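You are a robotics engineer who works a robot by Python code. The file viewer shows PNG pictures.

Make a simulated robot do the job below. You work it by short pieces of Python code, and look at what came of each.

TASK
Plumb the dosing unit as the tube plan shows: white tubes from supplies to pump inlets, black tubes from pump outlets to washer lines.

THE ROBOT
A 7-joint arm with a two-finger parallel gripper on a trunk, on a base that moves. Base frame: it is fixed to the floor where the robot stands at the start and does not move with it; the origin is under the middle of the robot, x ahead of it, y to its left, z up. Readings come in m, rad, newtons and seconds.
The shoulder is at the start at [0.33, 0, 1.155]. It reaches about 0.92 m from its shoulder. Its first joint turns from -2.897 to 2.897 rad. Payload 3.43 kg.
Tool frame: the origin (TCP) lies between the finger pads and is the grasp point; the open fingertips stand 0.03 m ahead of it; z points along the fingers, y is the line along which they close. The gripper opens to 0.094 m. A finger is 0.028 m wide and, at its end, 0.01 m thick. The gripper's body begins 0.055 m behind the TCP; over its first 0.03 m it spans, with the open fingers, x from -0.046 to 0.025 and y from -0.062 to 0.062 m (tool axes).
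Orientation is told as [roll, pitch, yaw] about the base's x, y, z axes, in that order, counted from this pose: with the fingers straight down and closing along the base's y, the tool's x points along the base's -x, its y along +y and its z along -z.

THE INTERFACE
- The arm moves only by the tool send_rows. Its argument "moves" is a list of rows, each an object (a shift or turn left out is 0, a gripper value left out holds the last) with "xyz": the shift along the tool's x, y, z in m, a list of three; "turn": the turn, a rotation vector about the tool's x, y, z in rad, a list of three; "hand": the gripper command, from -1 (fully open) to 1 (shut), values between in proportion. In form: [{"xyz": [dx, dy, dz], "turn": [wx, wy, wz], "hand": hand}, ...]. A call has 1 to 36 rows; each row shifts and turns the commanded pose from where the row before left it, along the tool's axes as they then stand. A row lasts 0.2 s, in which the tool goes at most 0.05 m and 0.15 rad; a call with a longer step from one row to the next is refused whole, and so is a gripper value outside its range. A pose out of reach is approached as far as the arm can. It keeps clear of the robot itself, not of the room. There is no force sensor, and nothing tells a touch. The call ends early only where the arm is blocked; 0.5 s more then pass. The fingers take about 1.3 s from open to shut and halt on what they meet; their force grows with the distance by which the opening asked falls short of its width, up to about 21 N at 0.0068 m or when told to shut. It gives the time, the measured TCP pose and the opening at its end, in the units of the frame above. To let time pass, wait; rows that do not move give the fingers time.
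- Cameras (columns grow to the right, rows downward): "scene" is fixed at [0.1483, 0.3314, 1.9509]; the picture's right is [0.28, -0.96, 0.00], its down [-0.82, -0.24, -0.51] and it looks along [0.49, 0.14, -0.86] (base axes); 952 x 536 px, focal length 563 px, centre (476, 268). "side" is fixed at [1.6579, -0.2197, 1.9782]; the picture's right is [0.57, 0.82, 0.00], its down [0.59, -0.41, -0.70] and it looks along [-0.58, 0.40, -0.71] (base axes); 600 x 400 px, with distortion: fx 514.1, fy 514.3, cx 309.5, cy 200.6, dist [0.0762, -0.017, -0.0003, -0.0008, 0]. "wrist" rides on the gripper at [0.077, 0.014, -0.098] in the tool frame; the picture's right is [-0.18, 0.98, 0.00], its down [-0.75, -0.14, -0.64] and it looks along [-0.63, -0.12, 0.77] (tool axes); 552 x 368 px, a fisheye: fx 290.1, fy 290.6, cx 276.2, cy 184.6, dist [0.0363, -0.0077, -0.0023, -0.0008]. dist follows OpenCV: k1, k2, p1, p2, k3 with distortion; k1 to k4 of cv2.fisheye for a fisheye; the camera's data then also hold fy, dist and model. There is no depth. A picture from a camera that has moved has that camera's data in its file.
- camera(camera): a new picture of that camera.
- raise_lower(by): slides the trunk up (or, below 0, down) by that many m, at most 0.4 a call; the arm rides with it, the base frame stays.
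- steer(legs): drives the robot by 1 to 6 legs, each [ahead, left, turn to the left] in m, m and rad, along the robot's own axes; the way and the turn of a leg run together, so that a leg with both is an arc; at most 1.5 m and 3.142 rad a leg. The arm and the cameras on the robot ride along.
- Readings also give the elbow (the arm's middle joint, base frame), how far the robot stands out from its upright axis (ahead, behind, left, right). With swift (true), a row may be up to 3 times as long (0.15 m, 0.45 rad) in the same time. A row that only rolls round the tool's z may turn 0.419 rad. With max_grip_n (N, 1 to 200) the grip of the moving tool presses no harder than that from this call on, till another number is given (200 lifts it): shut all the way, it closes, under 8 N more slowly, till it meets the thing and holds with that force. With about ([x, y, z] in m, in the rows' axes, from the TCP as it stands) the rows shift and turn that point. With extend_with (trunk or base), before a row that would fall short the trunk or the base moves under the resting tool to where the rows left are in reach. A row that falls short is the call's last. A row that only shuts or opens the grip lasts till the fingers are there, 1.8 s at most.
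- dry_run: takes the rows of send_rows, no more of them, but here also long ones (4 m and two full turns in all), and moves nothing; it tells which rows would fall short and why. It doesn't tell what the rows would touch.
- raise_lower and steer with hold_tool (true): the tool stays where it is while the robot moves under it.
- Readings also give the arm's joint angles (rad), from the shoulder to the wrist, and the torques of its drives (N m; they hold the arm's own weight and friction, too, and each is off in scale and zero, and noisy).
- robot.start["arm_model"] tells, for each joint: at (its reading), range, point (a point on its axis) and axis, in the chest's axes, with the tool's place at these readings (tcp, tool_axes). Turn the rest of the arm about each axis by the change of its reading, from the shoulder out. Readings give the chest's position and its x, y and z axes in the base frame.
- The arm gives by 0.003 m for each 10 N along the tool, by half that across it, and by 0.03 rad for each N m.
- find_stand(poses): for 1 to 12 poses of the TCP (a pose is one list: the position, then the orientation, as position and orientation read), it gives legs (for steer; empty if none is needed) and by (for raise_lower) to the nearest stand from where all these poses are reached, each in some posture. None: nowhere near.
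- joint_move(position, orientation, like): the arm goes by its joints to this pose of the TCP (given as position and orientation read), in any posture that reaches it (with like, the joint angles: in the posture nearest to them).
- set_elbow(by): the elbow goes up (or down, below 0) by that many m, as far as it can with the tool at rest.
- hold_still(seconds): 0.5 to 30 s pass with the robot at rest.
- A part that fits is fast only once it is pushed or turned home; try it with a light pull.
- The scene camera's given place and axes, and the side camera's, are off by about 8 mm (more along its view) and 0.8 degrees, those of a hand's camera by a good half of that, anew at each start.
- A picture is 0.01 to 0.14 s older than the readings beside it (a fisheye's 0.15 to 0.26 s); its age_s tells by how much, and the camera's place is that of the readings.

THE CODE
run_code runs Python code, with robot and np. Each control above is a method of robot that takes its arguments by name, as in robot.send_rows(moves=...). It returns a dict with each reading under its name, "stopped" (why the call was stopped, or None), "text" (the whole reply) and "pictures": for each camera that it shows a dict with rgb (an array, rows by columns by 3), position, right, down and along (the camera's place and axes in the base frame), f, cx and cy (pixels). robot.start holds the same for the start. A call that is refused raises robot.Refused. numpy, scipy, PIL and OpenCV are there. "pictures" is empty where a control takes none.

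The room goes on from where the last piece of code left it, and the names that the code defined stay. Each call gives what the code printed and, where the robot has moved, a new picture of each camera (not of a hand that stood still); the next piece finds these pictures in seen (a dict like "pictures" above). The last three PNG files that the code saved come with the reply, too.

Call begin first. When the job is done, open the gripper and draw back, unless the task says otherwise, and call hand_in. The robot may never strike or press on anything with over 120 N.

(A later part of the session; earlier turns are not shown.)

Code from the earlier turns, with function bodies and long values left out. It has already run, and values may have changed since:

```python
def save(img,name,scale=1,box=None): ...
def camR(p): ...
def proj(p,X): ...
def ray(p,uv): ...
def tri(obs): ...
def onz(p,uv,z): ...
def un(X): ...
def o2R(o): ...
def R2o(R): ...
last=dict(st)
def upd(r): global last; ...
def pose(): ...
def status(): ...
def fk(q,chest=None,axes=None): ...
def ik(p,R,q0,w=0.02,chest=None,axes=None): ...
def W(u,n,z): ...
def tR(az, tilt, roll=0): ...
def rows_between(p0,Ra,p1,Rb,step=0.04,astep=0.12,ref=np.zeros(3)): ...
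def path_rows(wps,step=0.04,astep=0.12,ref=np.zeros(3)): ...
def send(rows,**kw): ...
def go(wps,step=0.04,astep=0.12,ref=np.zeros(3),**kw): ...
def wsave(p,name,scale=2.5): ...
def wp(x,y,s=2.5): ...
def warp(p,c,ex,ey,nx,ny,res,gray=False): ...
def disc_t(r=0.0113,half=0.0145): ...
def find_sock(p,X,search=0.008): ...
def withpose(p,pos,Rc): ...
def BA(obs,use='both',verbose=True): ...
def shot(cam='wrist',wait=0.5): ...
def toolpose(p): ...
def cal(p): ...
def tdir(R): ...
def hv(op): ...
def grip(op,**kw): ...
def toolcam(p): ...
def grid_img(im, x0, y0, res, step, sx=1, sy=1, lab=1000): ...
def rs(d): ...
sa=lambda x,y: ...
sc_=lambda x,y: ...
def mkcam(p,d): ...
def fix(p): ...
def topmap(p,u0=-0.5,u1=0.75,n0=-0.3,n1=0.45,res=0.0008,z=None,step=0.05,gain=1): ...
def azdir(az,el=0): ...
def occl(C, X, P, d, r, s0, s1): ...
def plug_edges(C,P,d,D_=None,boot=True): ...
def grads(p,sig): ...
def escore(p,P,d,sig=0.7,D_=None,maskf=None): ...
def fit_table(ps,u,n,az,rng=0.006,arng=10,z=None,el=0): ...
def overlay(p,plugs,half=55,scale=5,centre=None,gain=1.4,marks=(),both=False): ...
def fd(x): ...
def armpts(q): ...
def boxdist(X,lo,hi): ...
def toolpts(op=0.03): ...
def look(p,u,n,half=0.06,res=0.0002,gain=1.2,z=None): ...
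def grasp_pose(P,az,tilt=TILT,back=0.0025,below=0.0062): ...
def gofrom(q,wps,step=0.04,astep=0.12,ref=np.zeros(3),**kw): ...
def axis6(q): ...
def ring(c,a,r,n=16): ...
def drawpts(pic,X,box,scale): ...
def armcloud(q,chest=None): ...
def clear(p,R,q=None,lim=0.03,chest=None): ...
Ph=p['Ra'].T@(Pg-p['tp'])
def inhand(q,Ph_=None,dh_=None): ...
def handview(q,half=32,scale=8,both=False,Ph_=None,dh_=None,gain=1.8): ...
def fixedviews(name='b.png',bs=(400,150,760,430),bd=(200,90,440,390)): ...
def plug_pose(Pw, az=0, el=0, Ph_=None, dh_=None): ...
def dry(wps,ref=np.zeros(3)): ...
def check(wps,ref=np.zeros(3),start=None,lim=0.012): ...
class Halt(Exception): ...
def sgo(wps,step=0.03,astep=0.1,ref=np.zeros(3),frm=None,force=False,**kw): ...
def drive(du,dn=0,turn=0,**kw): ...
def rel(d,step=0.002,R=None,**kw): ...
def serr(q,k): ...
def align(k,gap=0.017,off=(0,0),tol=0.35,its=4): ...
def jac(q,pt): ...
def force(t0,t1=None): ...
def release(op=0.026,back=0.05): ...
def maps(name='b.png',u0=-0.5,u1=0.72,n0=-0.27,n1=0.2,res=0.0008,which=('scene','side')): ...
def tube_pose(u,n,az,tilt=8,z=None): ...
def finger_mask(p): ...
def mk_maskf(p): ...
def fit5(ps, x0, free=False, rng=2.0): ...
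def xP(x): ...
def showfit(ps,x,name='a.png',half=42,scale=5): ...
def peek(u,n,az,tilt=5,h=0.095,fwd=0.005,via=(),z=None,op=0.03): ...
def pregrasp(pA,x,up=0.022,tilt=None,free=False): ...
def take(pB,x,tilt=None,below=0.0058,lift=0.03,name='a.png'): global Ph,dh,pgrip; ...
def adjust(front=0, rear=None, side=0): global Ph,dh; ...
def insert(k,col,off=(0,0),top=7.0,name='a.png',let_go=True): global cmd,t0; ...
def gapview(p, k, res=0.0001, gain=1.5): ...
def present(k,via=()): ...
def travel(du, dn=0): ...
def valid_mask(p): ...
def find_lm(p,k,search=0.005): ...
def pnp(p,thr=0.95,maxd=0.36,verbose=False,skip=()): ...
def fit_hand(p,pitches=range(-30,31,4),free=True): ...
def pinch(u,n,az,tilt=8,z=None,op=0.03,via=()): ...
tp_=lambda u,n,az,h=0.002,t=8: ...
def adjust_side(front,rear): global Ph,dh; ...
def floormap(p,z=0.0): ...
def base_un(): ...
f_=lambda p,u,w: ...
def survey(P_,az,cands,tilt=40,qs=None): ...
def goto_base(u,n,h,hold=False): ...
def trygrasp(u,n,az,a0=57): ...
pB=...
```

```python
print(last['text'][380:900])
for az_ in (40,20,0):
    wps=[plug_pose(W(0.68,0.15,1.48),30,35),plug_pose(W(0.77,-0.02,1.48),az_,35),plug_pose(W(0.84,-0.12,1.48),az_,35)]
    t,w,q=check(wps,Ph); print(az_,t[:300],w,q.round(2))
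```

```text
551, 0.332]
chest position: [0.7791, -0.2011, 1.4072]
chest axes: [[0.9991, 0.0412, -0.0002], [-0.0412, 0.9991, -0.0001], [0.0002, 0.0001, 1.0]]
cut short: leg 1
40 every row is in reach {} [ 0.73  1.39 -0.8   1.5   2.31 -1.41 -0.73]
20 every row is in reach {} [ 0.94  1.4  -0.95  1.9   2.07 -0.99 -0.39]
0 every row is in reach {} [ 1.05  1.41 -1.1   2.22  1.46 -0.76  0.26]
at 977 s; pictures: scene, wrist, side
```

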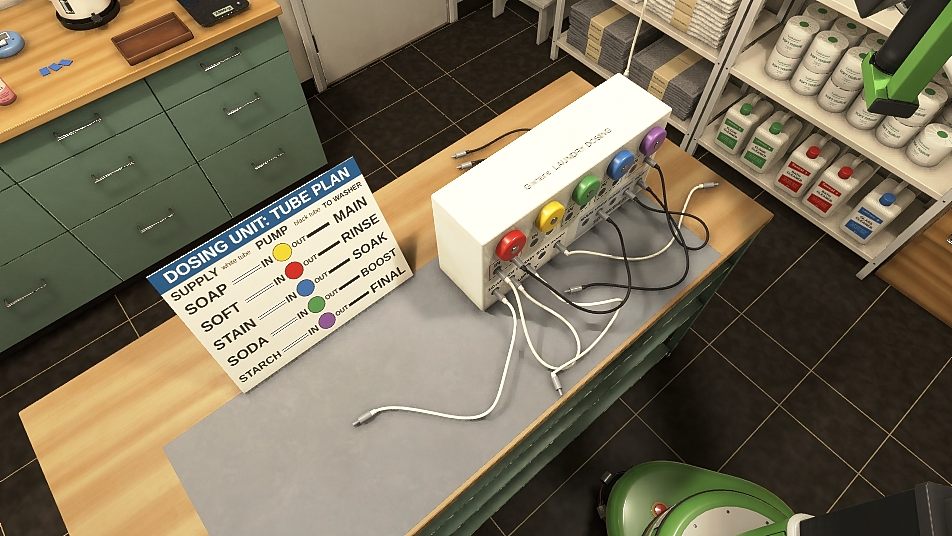

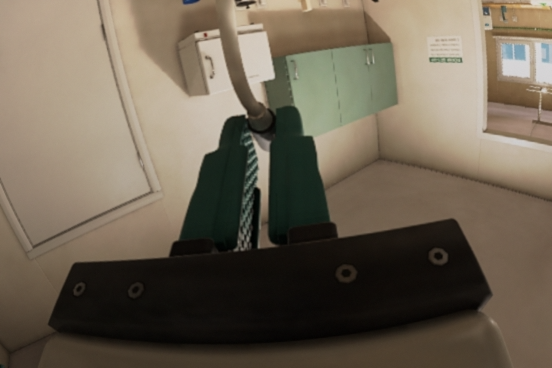

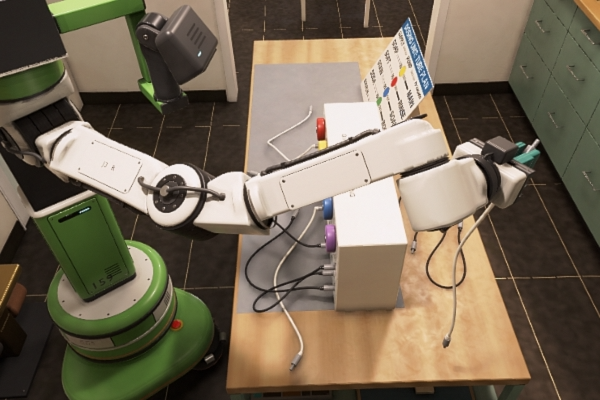

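```python
try:
    sgo([plug_pose(W(0.68,0.15,1.49),30,35),plug_pose(W(0.77,-0.02,1.49),15,35),plug_pose(W(0.82,-0.13,1.49),5,35)],step=0.02,astep=0.08,ref=Ph)
    goto_base(0.10,-0.71,0); status()
    upd(robot.hold_still(seconds=2))
    goto_base(-0.4,-0.71,0); status()
except Halt as e: print('HALT',e)
```

```text
t 984.5 un [ 0.7632 -0.1935  1.4927] o [-0.001, -1.304, 1.059] open 0.0127 q [ 1.13  1.55 -1.13  2.22  1.71 -0.64  0.12] elbow [ 0.7103 -0.7059  1.4157] chest [ 0.3781 -0.5317  1.4051]
t 990.2 un [ 0.2655 -0.1974  1.4916] o [0.0, -1.302, 1.054] open 0.0127 q [ 1.13  1.55 -1.13  2.22  1.71 -0.64  0.12] elbow [ 0.2091 -0.7053  1.4147] chest [-0.1202 -0.5324  1.406 ]
at 990 s; pictures: scene, wrist, side
```

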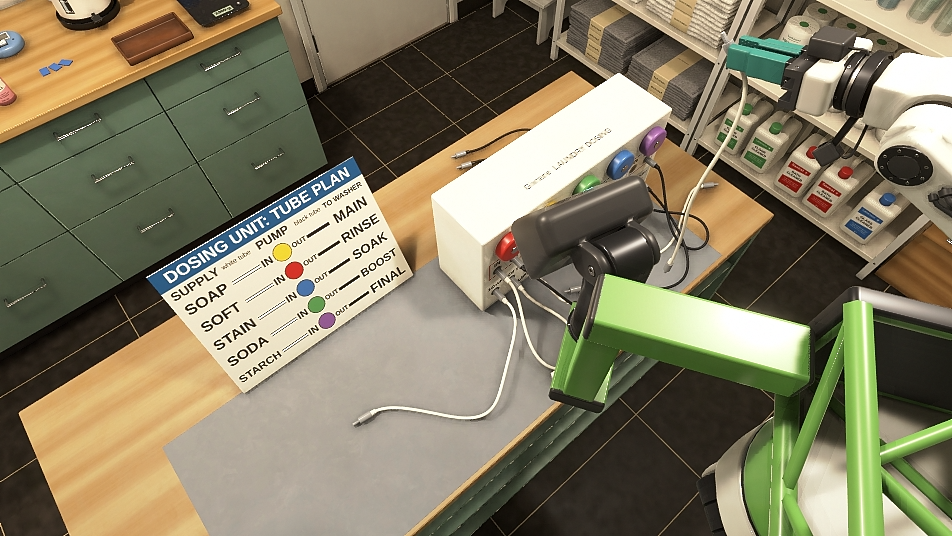

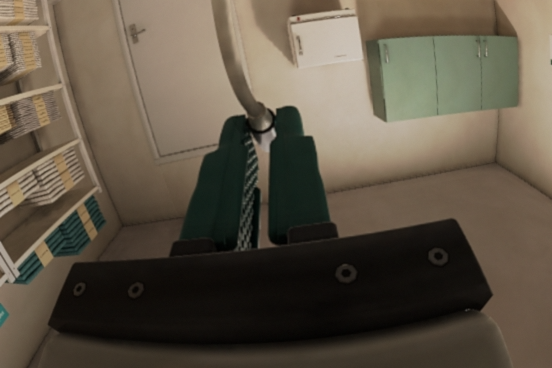

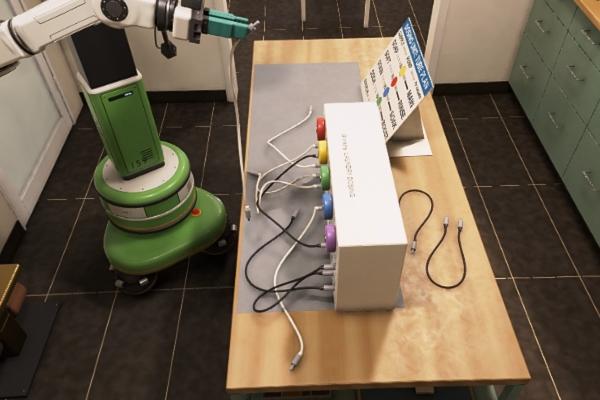

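```python
try:
    goto_base(-0.96,-0.71,0); upd(robot.hold_still(seconds=4)); status()
    print(last['text'][-300:])
except Halt as e: print('HALT',e)
```

```text
t 1002.1 un [-0.2974 -0.1895  1.492 ] o [-0.001, -1.304, 1.064] open 0.0127 q [ 1.13  1.55 -1.13  2.22  1.71 -0.64  0.12] elbow [-0.3478 -0.6988  1.4148] chest [-0.6814 -0.5289  1.4052]
.01, 1.13, -0.09]
elbow: [0.0095, 0.0792, 1.4148]
trunk travel left (down, up): [-0.601, 0.009]
robot x, y, heading: [-0.5103, 0.397, 0.005]
stands out: [0.866, 0.45, 0.339, 0.398]
chest position: [-0.1822, 0.4007, 1.4052]
chest axes: [[1.0, 0.0033, -0.0002], [-0.0033, 1.0, 0.0], [0.0002, 0.0, 1.0]]
at 1002 s; pictures: scene, wrist, side
```

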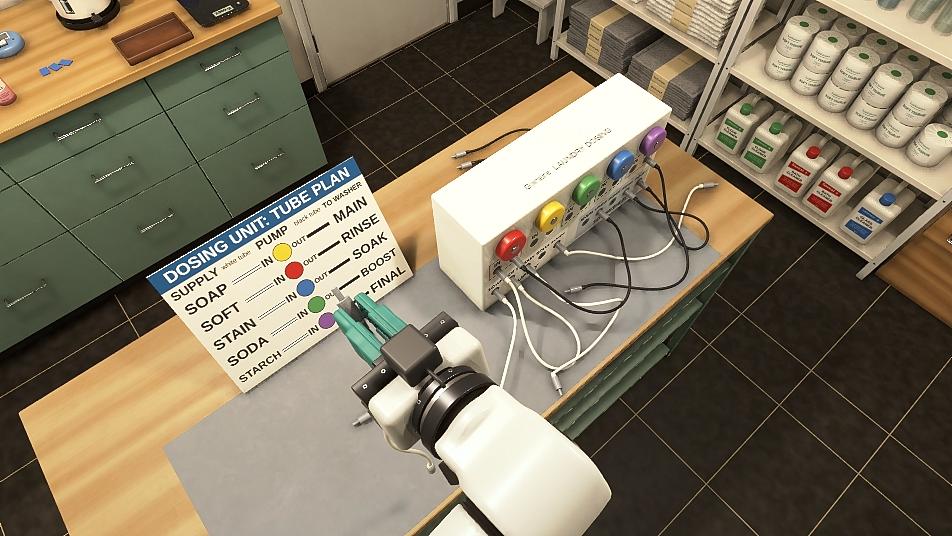

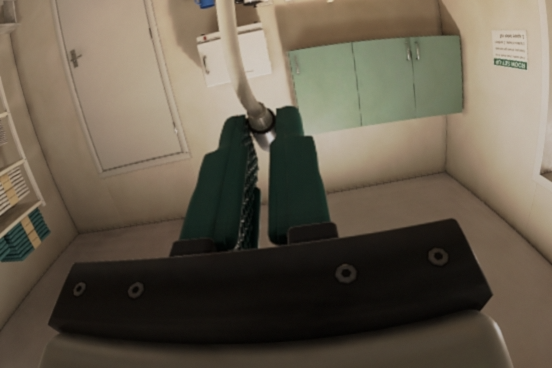

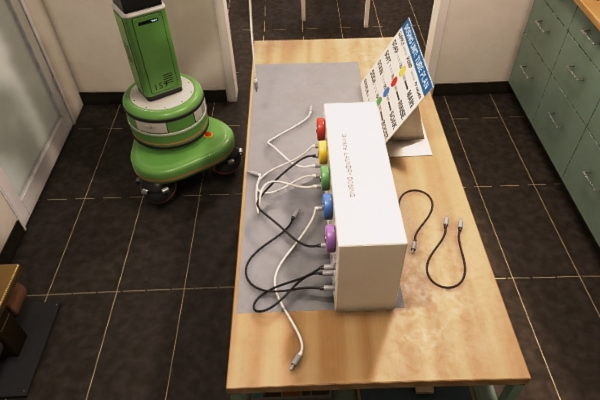

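```python
s1=shot('scene',0); s2=shot('side',0)
print(tri([(s1,(432,472)),(s2,(256,87))]))
r_=tri([(s1,(432,472)),(s2,(256,87))]); X=r_[0] if isinstance(r_,tuple) else r_
print(un(X), un(inhand(pnp(shot()))[0]))
```

```text
(array([0.3133, 0.4693, 0.9983]), [0.0187, 0.0187])
[-0.2986 -0.2068  0.9983] [-0.3004 -0.1483  1.4886]
at 1003 s; pictures: scene, wrist, side
```

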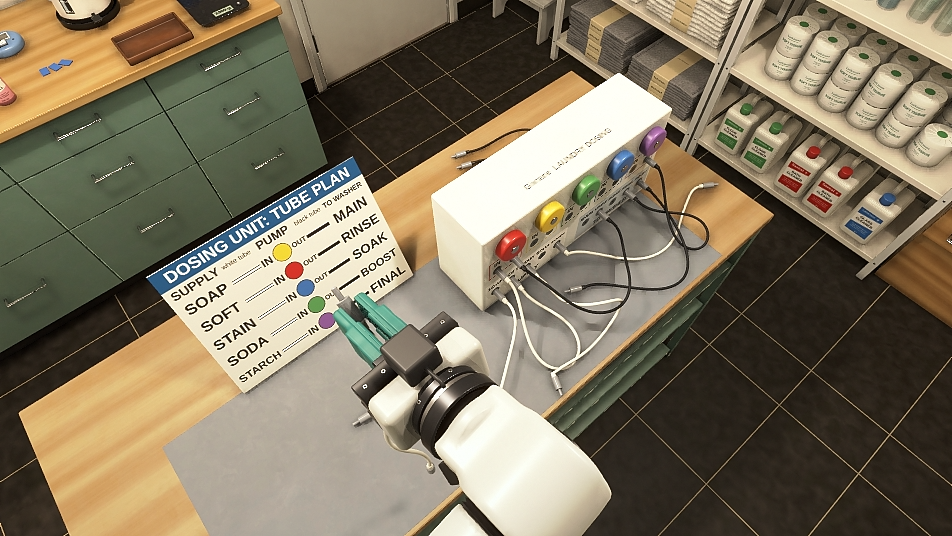

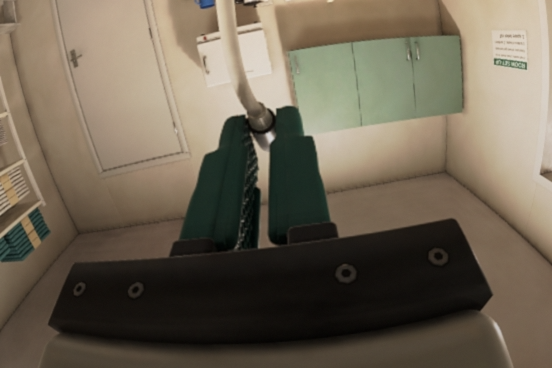

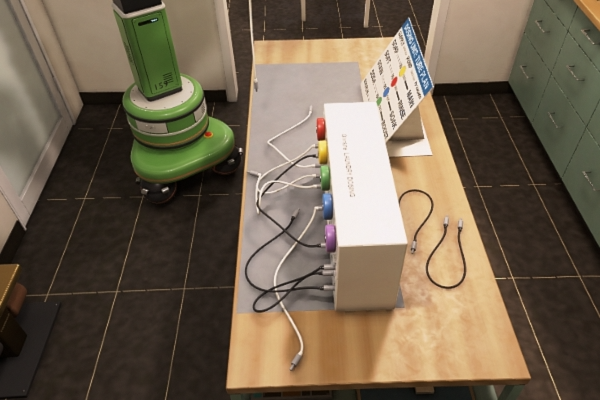

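```python
try:
    sgo([plug_pose(W(-0.32,-0.145,1.44),0,35),plug_pose(W(-0.32,-0.15,1.385),-10,33)],step=0.012,astep=0.06,ref=Ph)
    a=shot('side',1.0)['rgb'][:200,150:450]
    sgo([plug_pose(W(-0.23,-0.155,1.32),-25,28),plug_pose(W(-0.13,-0.16,1.235),-35,22)],step=0.015,astep=0.06,ref=Ph)
    save(a,'a.png',scale=3)
except Halt as e: print('HALT',e)
status()
```

```text
t 1011.3 un [-0.1517 -0.1909  1.2461] o [0.011, -1.082, 0.391] open 0.0127 q [ 1.04  1.14 -1.54  2.03  0.56 -0.87  0.72] elbow [-0.3636 -0.651   1.2507] chest [-0.6813 -0.5303  1.405 ]
at 1011 s; pictures: scene, wrist, side, a.png
```

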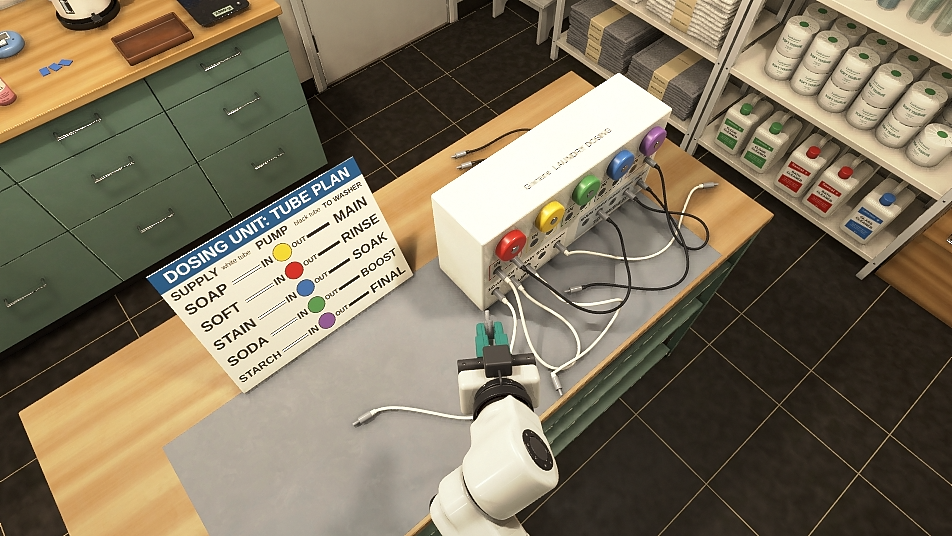

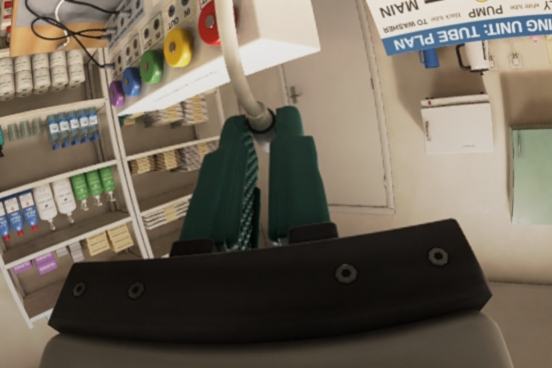

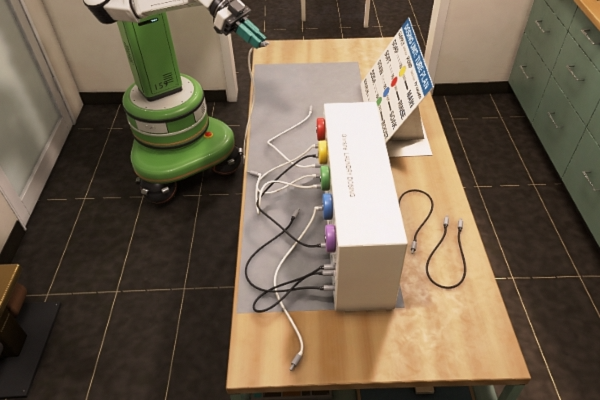

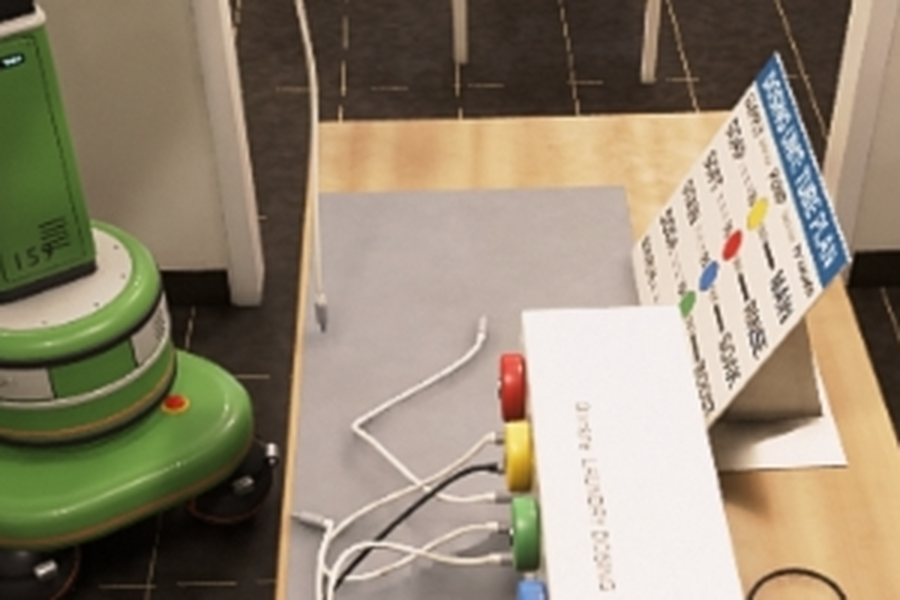

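```python
try:
    sgo([plug_pose(W(-0.10,-0.125,1.235),-35,22)],step=0.012,astep=0.06,ref=Ph)
    drive(0.27,hold_tool=True)
except Halt as e: print('HALT',e)
status()
save(shot('side',0)['rgb'][20:220,180:380],'a.png',scale=4)
```

```text
t 1020.4 un [-0.1235 -0.1595  1.2479] o [-0.004, -1.07, 0.396] open 0.0127 q [ 0.86  0.94 -1.74  2.53  0.07 -1.5   1.04] elbow [-0.1197 -0.5771  1.1832] chest [-0.4115 -0.5299  1.4069]
at 1020 s; pictures: scene, wrist, side, a.png
```

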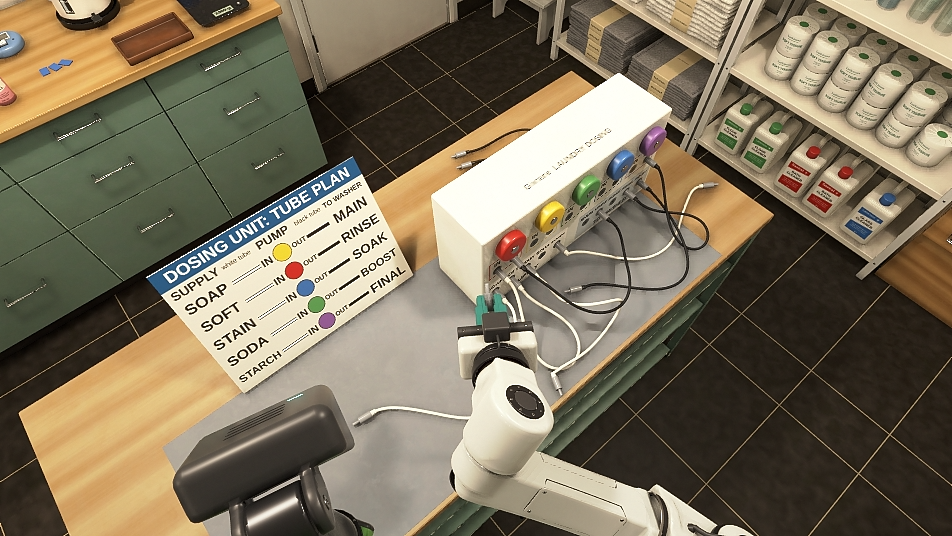

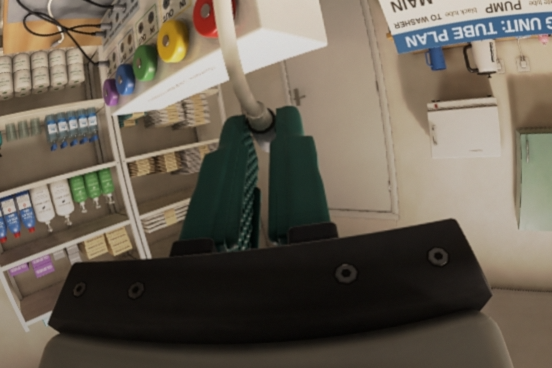

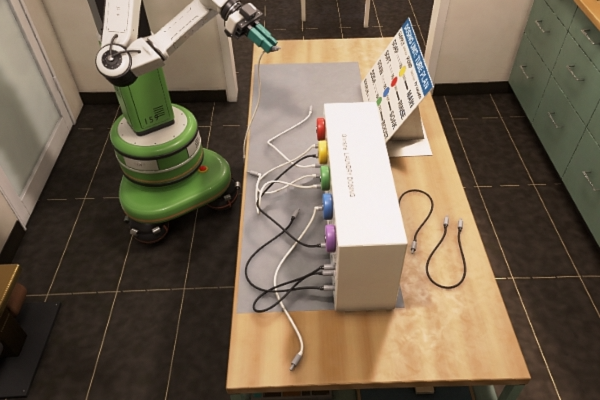

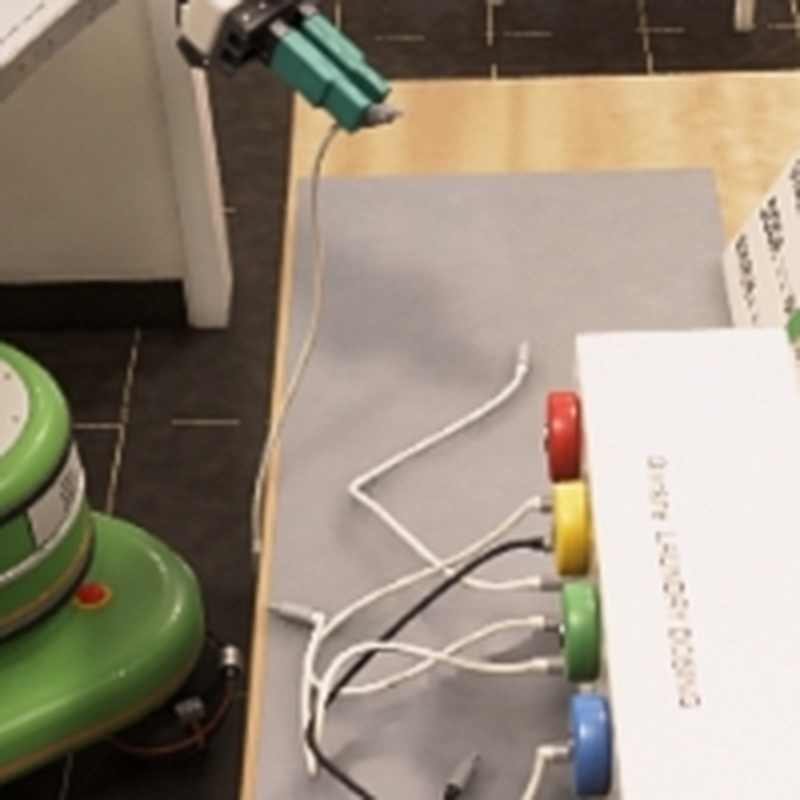

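```python
try:
    drive(-0.2,hold_tool=True)
    sgo([plug_pose(W(-0.14,-0.19,1.25),-30,24),plug_pose(W(-0.16,-0.2,1.36),-20,30),plug_pose(W(-0.2,-0.19,1.45),-10,35)],step=0.012,astep=0.06,ref=Ph)
    upd(robot.hold_still(seconds=1.5))
except Halt as e: print('HALT',e)
status()
save(shot('side',0)['rgb'][0:200,180:380],'a.png',scale=4)
```

```text
t 1032.5 un [-0.2051 -0.2319  1.454 ] o [0.01, -1.302, 0.826] open 0.0127 q [ 1.26  1.47 -1.25  2.35  1.28 -0.63  0.45] elbow [-0.3052 -0.7377  1.3798] chest [-0.6116 -0.5275  1.4042]
at 1032 s; pictures: scene, wrist, side, a.png
```

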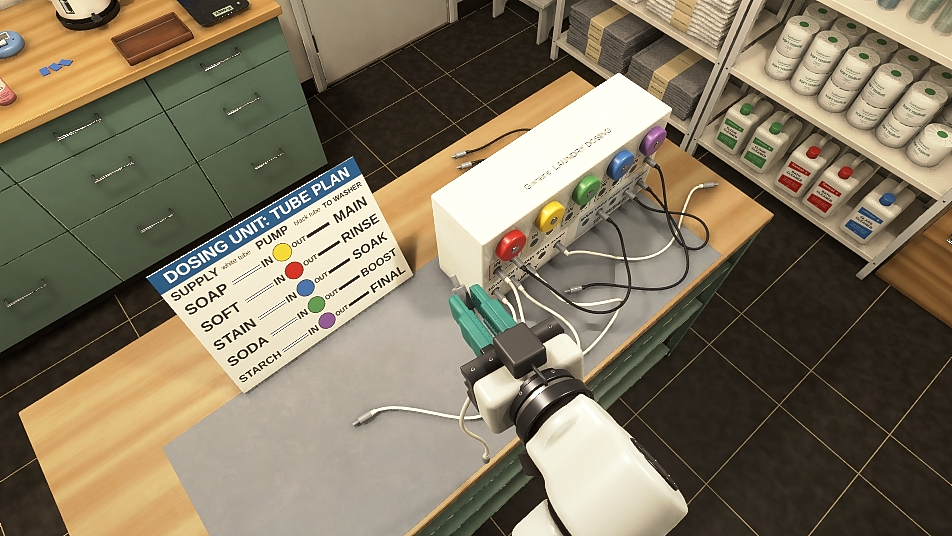

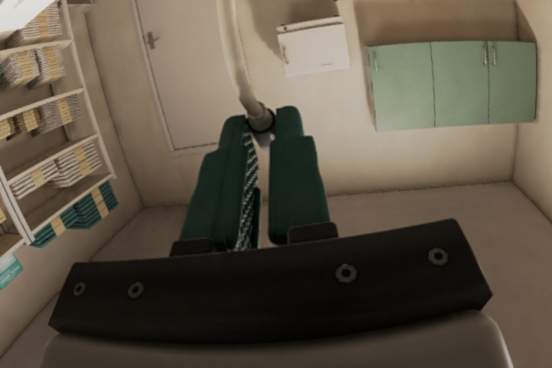

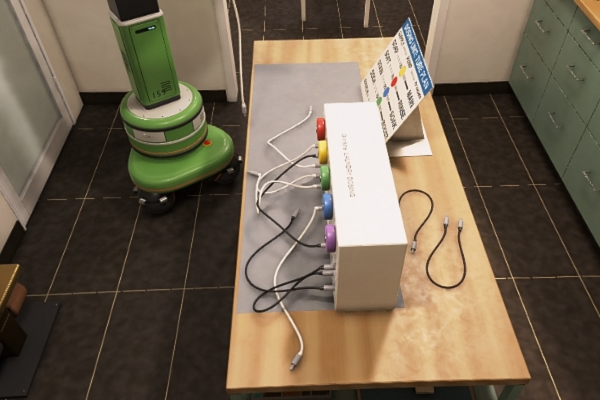

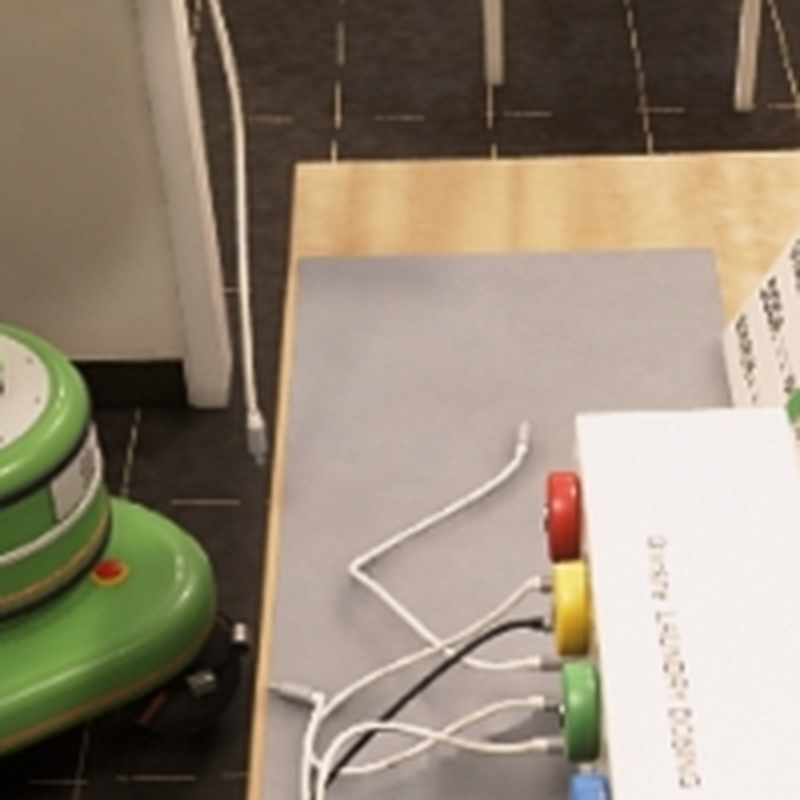

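```python
try:
    sgo([plug_pose(W(-0.25,-0.09,1.46),-10,35)],step=0.012,astep=0.06,ref=Ph)
    drive(-0.14); upd(robot.hold_still(seconds=3))
    sgo([plug_pose(W(-0.39,-0.095,1.385),-10,35)],step=0.008,astep=0.06,ref=Ph)
    a=shot('side',1.0)['rgb'][0:200,180:380]
    sgo([plug_pose(W(-0.33,-0.10,1.368),-15,34),plug_pose(W(-0.27,-0.105,1.345),-20,32),plug_pose(W(-0.18,-0.115,1.29),-30,28)],step=0.012,astep=0.06,ref=Ph)
    b=shot('side',0.5)['rgb'][0:200,180:380]
    save(np.hstack([a,b]),'a.png',scale=4)
except Halt as e: print('HALT',e)
status()
```

```text
t 1049.2 un [-0.1996 -0.1525  1.2977] o [0.003, -1.181, 0.483] open 0.0127 q [ 0.94  1.2  -1.46  1.9   0.66 -0.73  0.63] elbow [-0.4151 -0.6216  1.2817] chest [-0.7538 -0.5283  1.4107]
at 1049 s; pictures: scene, wrist, side, a.png
```

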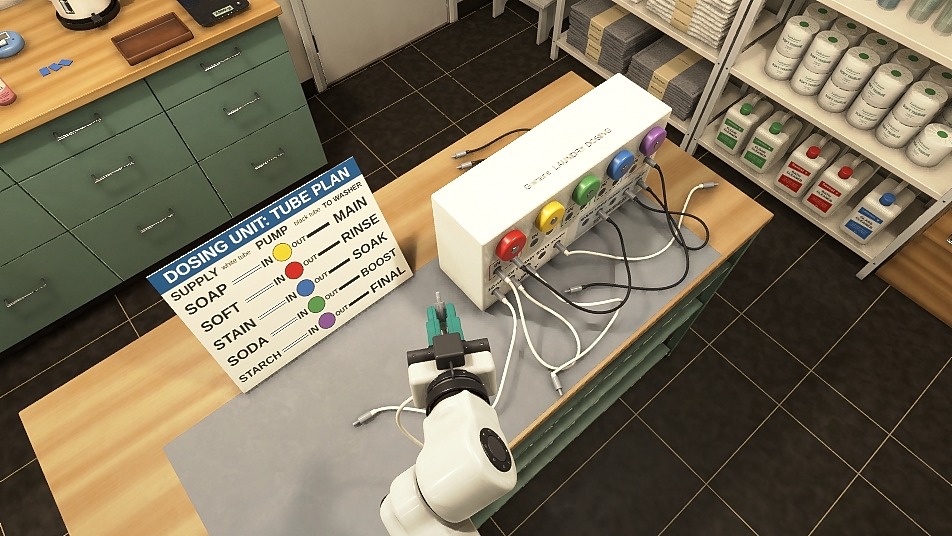

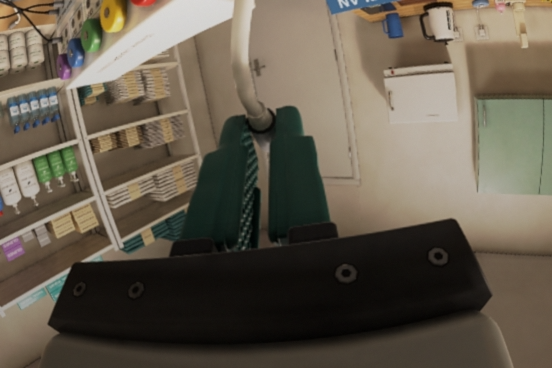

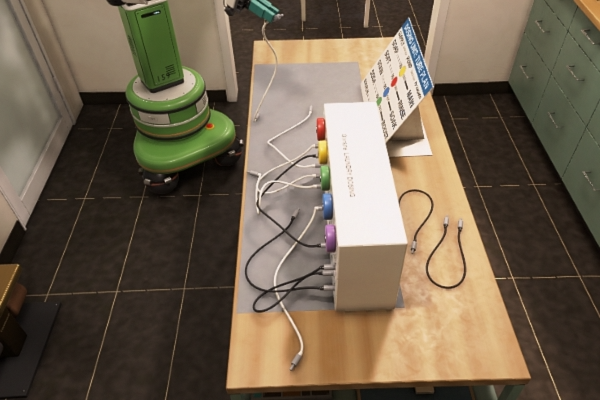

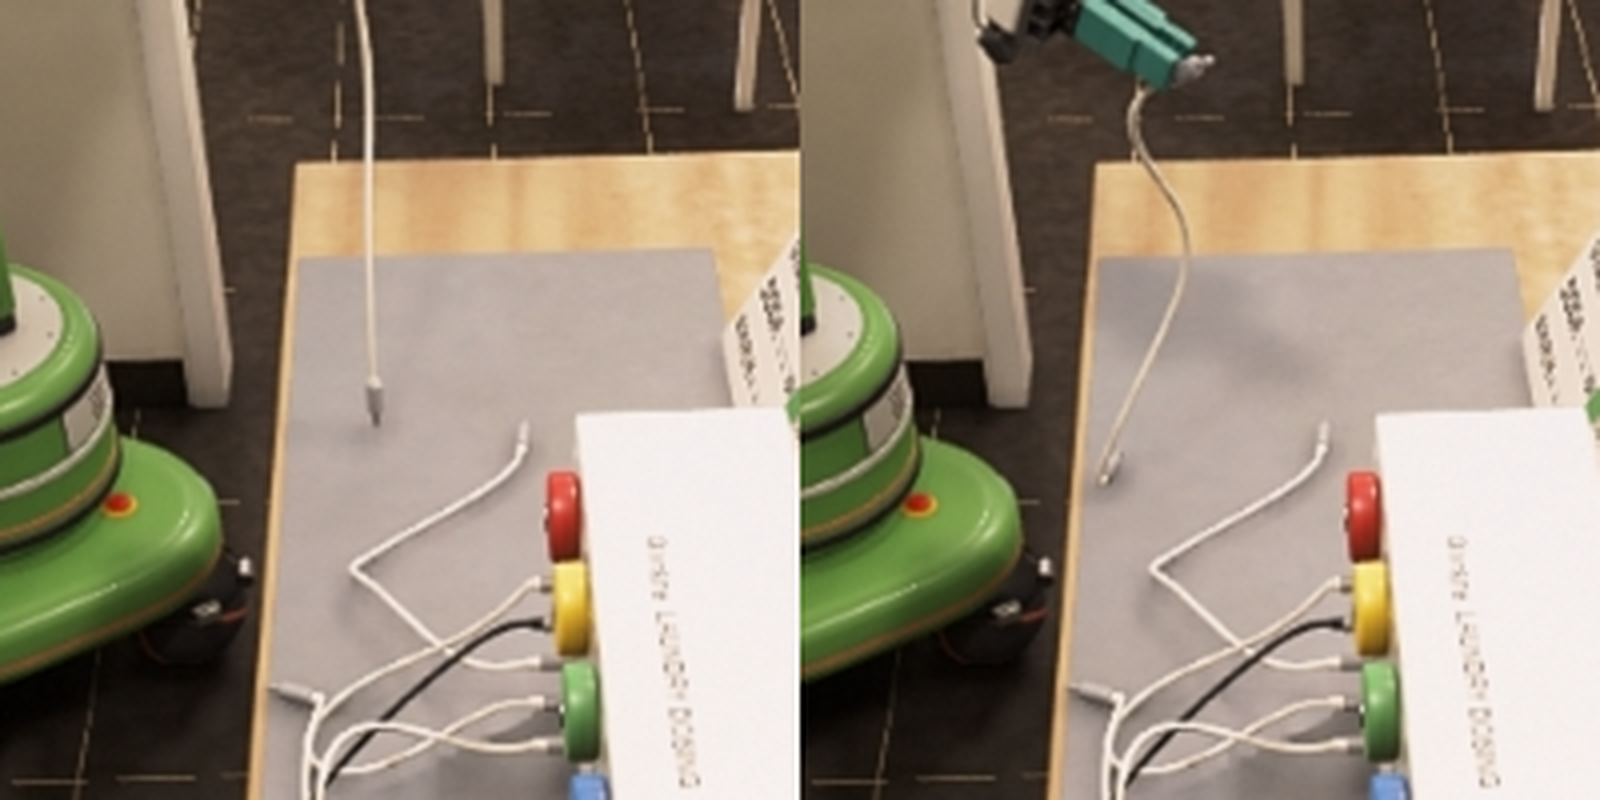

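```python
try:
    drive(0.2,hold_tool=True)
    sgo([plug_pose(W(-0.13,-0.09,1.27),5,26),plug_pose(W(-0.06,-0.08,1.22),15,22)],step=0.012,astep=0.06,ref=Ph)
    a=shot('side',0.5)['rgb'][20:220,180:380]
    save(a,'a.png',scale=4)
except Halt as e: print('HALT',e)
status()
```

```text
t 1059.8 un [-0.0491 -0.1155  1.236 ] o [-0.002, -1.073, 1.277] open 0.0127 q [ 0.78  1.33 -1.4   1.49  2.03 -0.87 -0.83] elbow [-0.1923 -0.5767  1.3399] chest [-0.5544 -0.533   1.4171]
at 1060 s; pictures: scene, wrist, side, a.png
```

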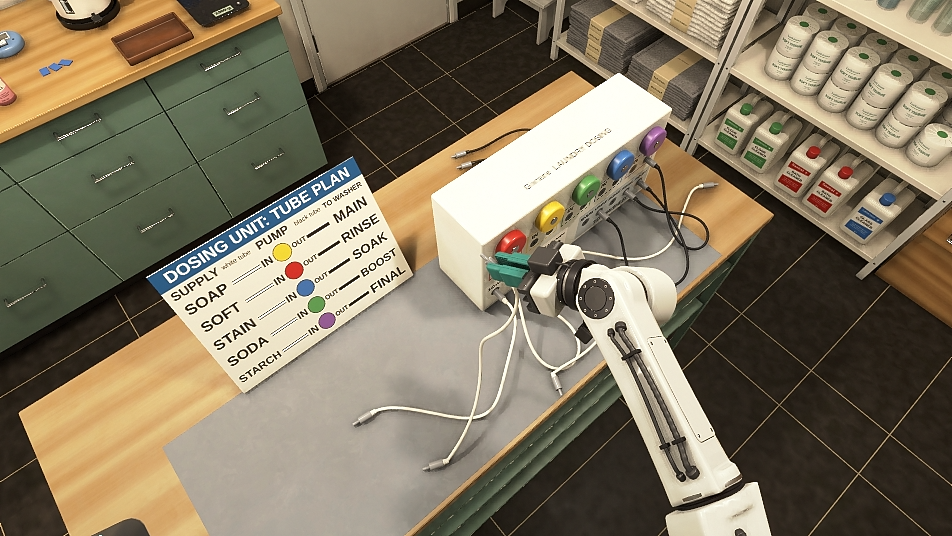

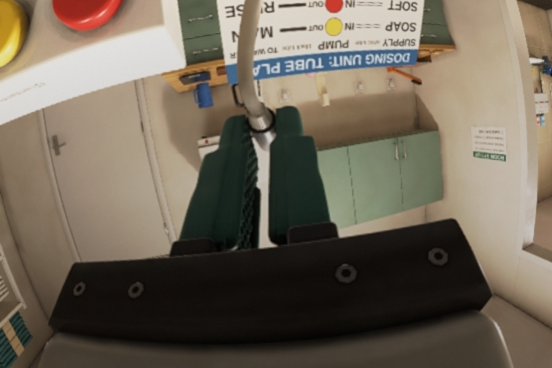

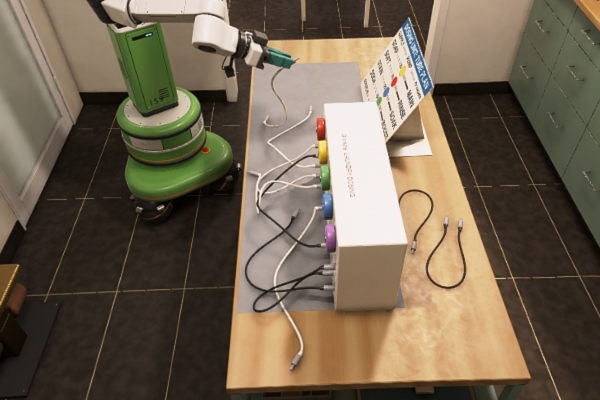

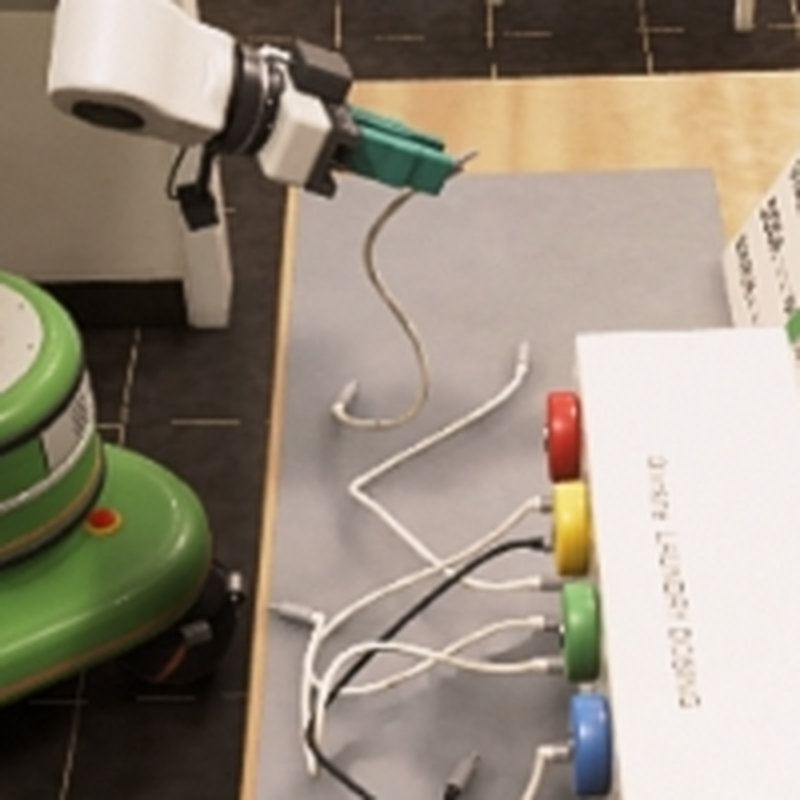

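```python
try:
    drive(0.25,hold_tool=True)
    sgo([plug_pose(W(0.02,-0.12,1.14),5,14),plug_pose(W(0.10,-0.14,1.07),0,6)],step=0.012,astep=0.06,ref=Ph)
    drive(0.24,hold_tool=True)
    sgo([plug_pose(W(0.165,-0.125,1.02),0,0)],step=0.012,astep=0.06,ref=Ph)
    fixedviews('a.png',bs=(380,180,740,500),bd=(200,80,400,280))
except Halt as e: print('HALT',e)
status()
```

```text
t 1077.6 un [ 0.1653 -0.1577  1.0469] o [0.0, -0.696, 1.011] open 0.0127 q [ 0.99  0.98 -2.08  2.3   0.49 -1.01  0.52] elbow [ 0.2222 -0.6255  1.1873] chest [-0.063  -0.5316  1.4111]
at 1078 s; pictures: scene, wrist, side, a.png
```

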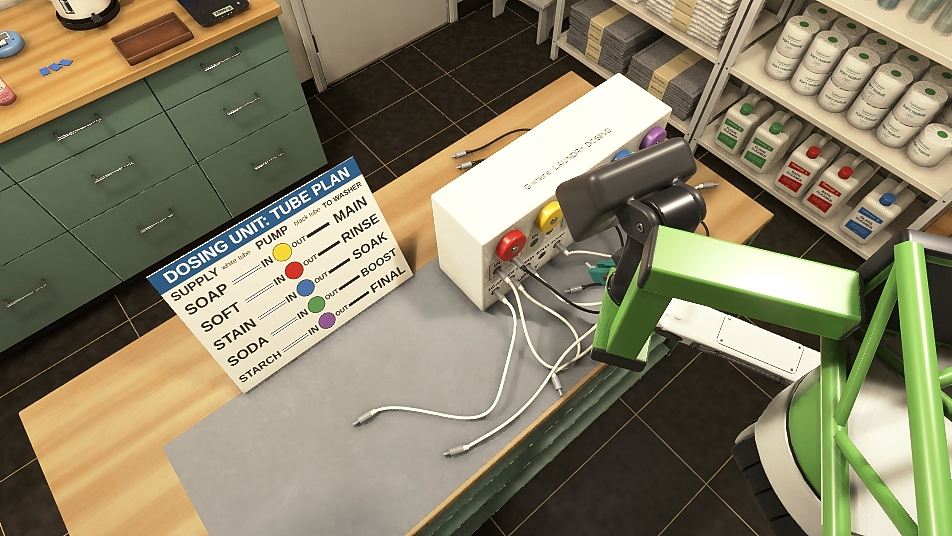

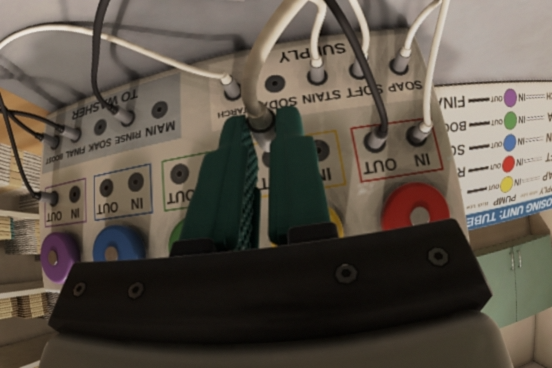

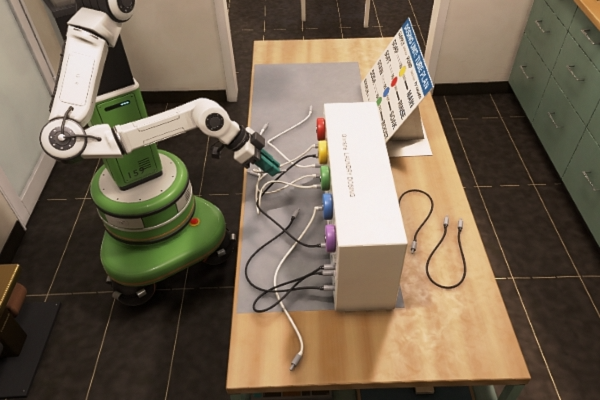

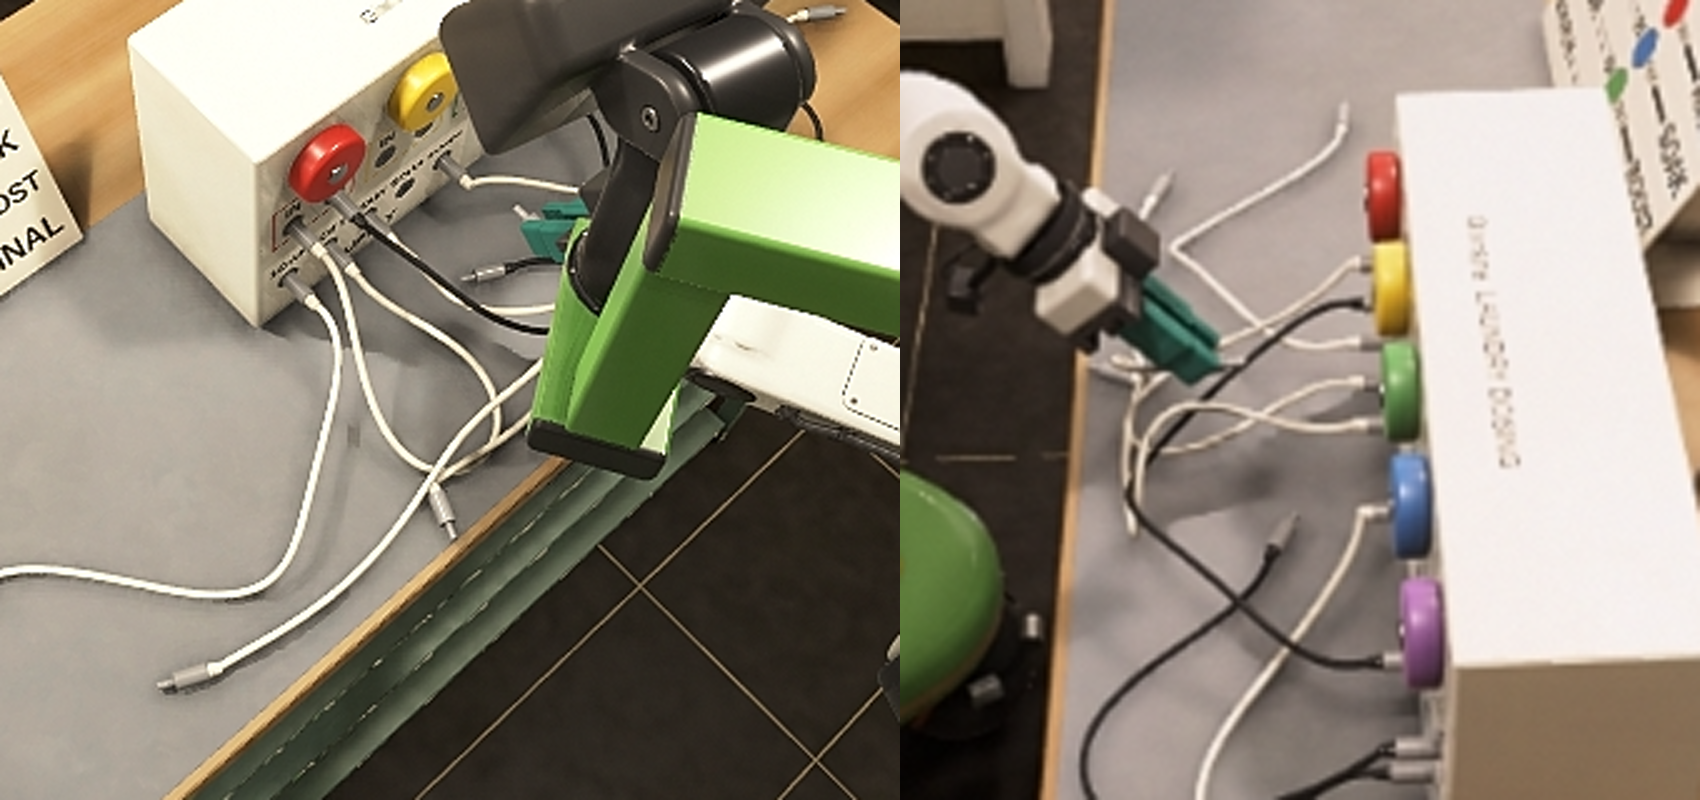

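```python
try:
    p=present('L4',via=[plug_pose(W(0.172,-0.075,0.99),0,0)])
except Halt as e: print('HALT',e)
```

```text
pnp 8 [ 1.2  0.  -0.4 -0.6 -0.8 -0.6] rms 0.05
t 1081.1 un [ 0.1662 -0.0588  0.9435] o [-0.001, -0.691, 1.01] open 0.0127 q [ 0.67  0.8  -1.97  1.82  0.43 -0.84  0.48] elbow [ 0.1965 -0.5259  1.1432] chest [-0.0629 -0.5313  1.4095]
at 1081 s; pictures: scene, wrist, side, a.png
```

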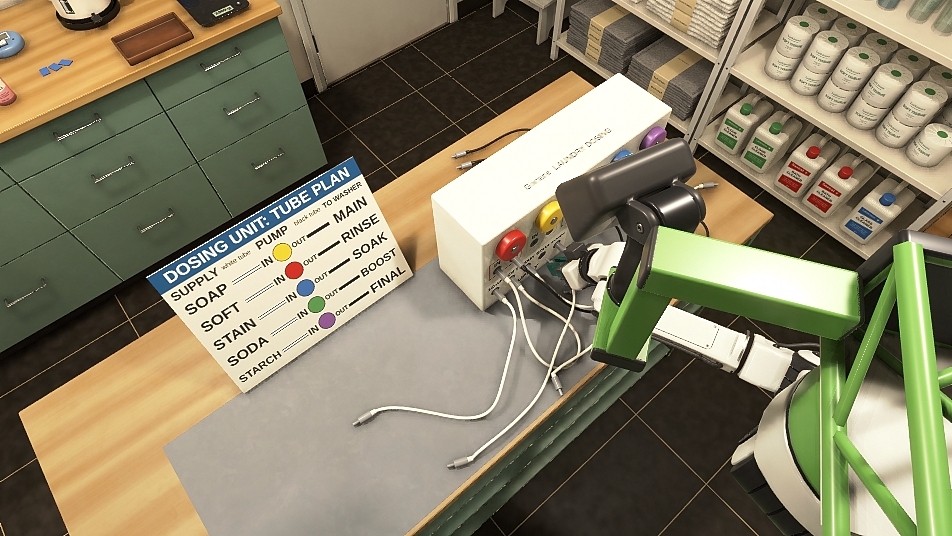

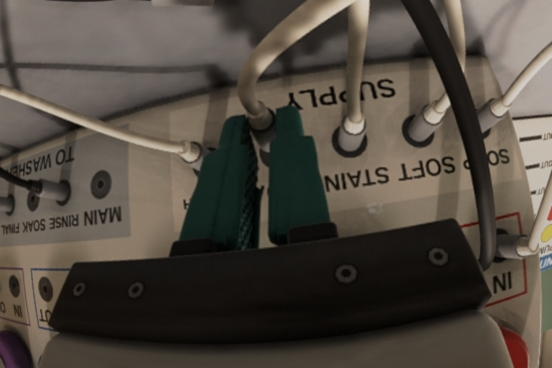

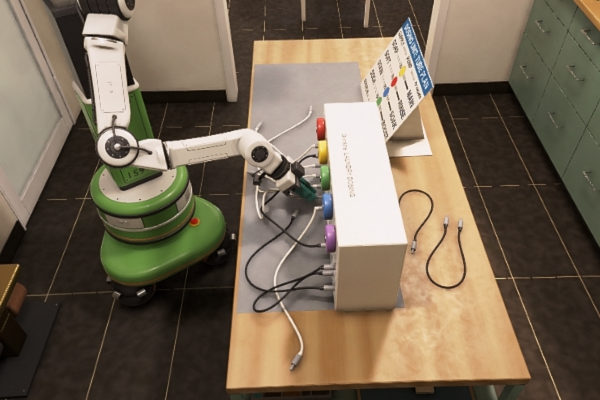

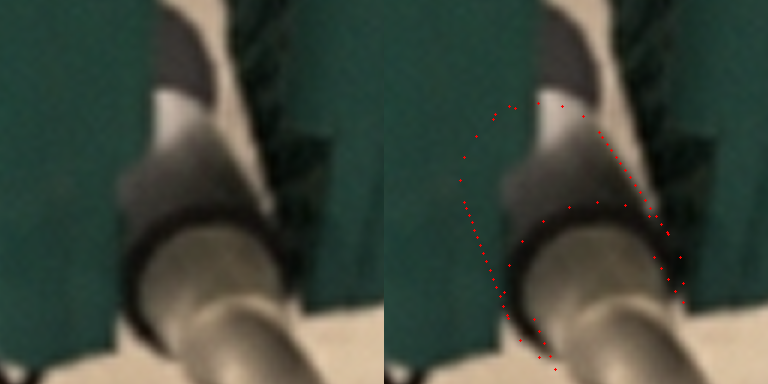

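```python
adjust(2.2,-0.6)
p=pnp(shot()); save(handview(p,both=True,gain=1.7,scale=6),'b.png')
try:
    insert('L4','W')
except Halt as e:
    print('HALT',e)
status()
```

```text
Ph [-0.0086  0.0007  0.0401] pitch change 2.3
 align L4 [  0.19 -25.37   1.15] ang 2.32 n 8
 align L4 [  0.02 -16.5    0.32] ang 0.11 n 10
 cmd -6.0 meas [ 0.  -7.7  0.2] 10 0.0127 F [ 1.   4.5 -2.2]
 cmd 1.0 meas [ 0.2 -4.7 -1.8] 10 0.0127 F [ 2.2 17.4 -2.2]
 cmd 5.0 meas [ 0.2 -0.9 -1.6] 10 0.0127 F [ 1.5 16.8 -1.3]
 cmd 7.0 meas [ 0.1 -0.4 -1.6] 10 0.0127 F [ 2.1 20.9 -1.1]
 cmd -1.9 meas [ 0.1 -0.4 -0.8] 10 0.0127 F [-0.5 -1.8 -1.6]
 cmd -3.1 meas [ 0.  -0.4 -0.7] 10 0.0127 F [-0.4 -6.8 -1.1]
SEATED L4 {'L1': 'W', 'L5': 'W', 'L10': 'B', 'L9': 'B', 'U10': 'B', 'L2': 'W', 'U1': 'W', 'L3': 'W', 'L7': 'B', 'U2': 'B', 'L4': 'W'}
t 1096.3 un [ 0.1681 -0.0729  1.0214] o [0.003, -0.649, 1.007] open 0.0259 q [ 0.68  0.93 -1.91  2.04  0.55 -1.02  0.53] elbow [ 0.2301 -0.5325  1.1785] chest [-0.0616 -0.5297  1.41  ]
at 1096 s; pictures: scene, wrist, side, b.png, a.png
```

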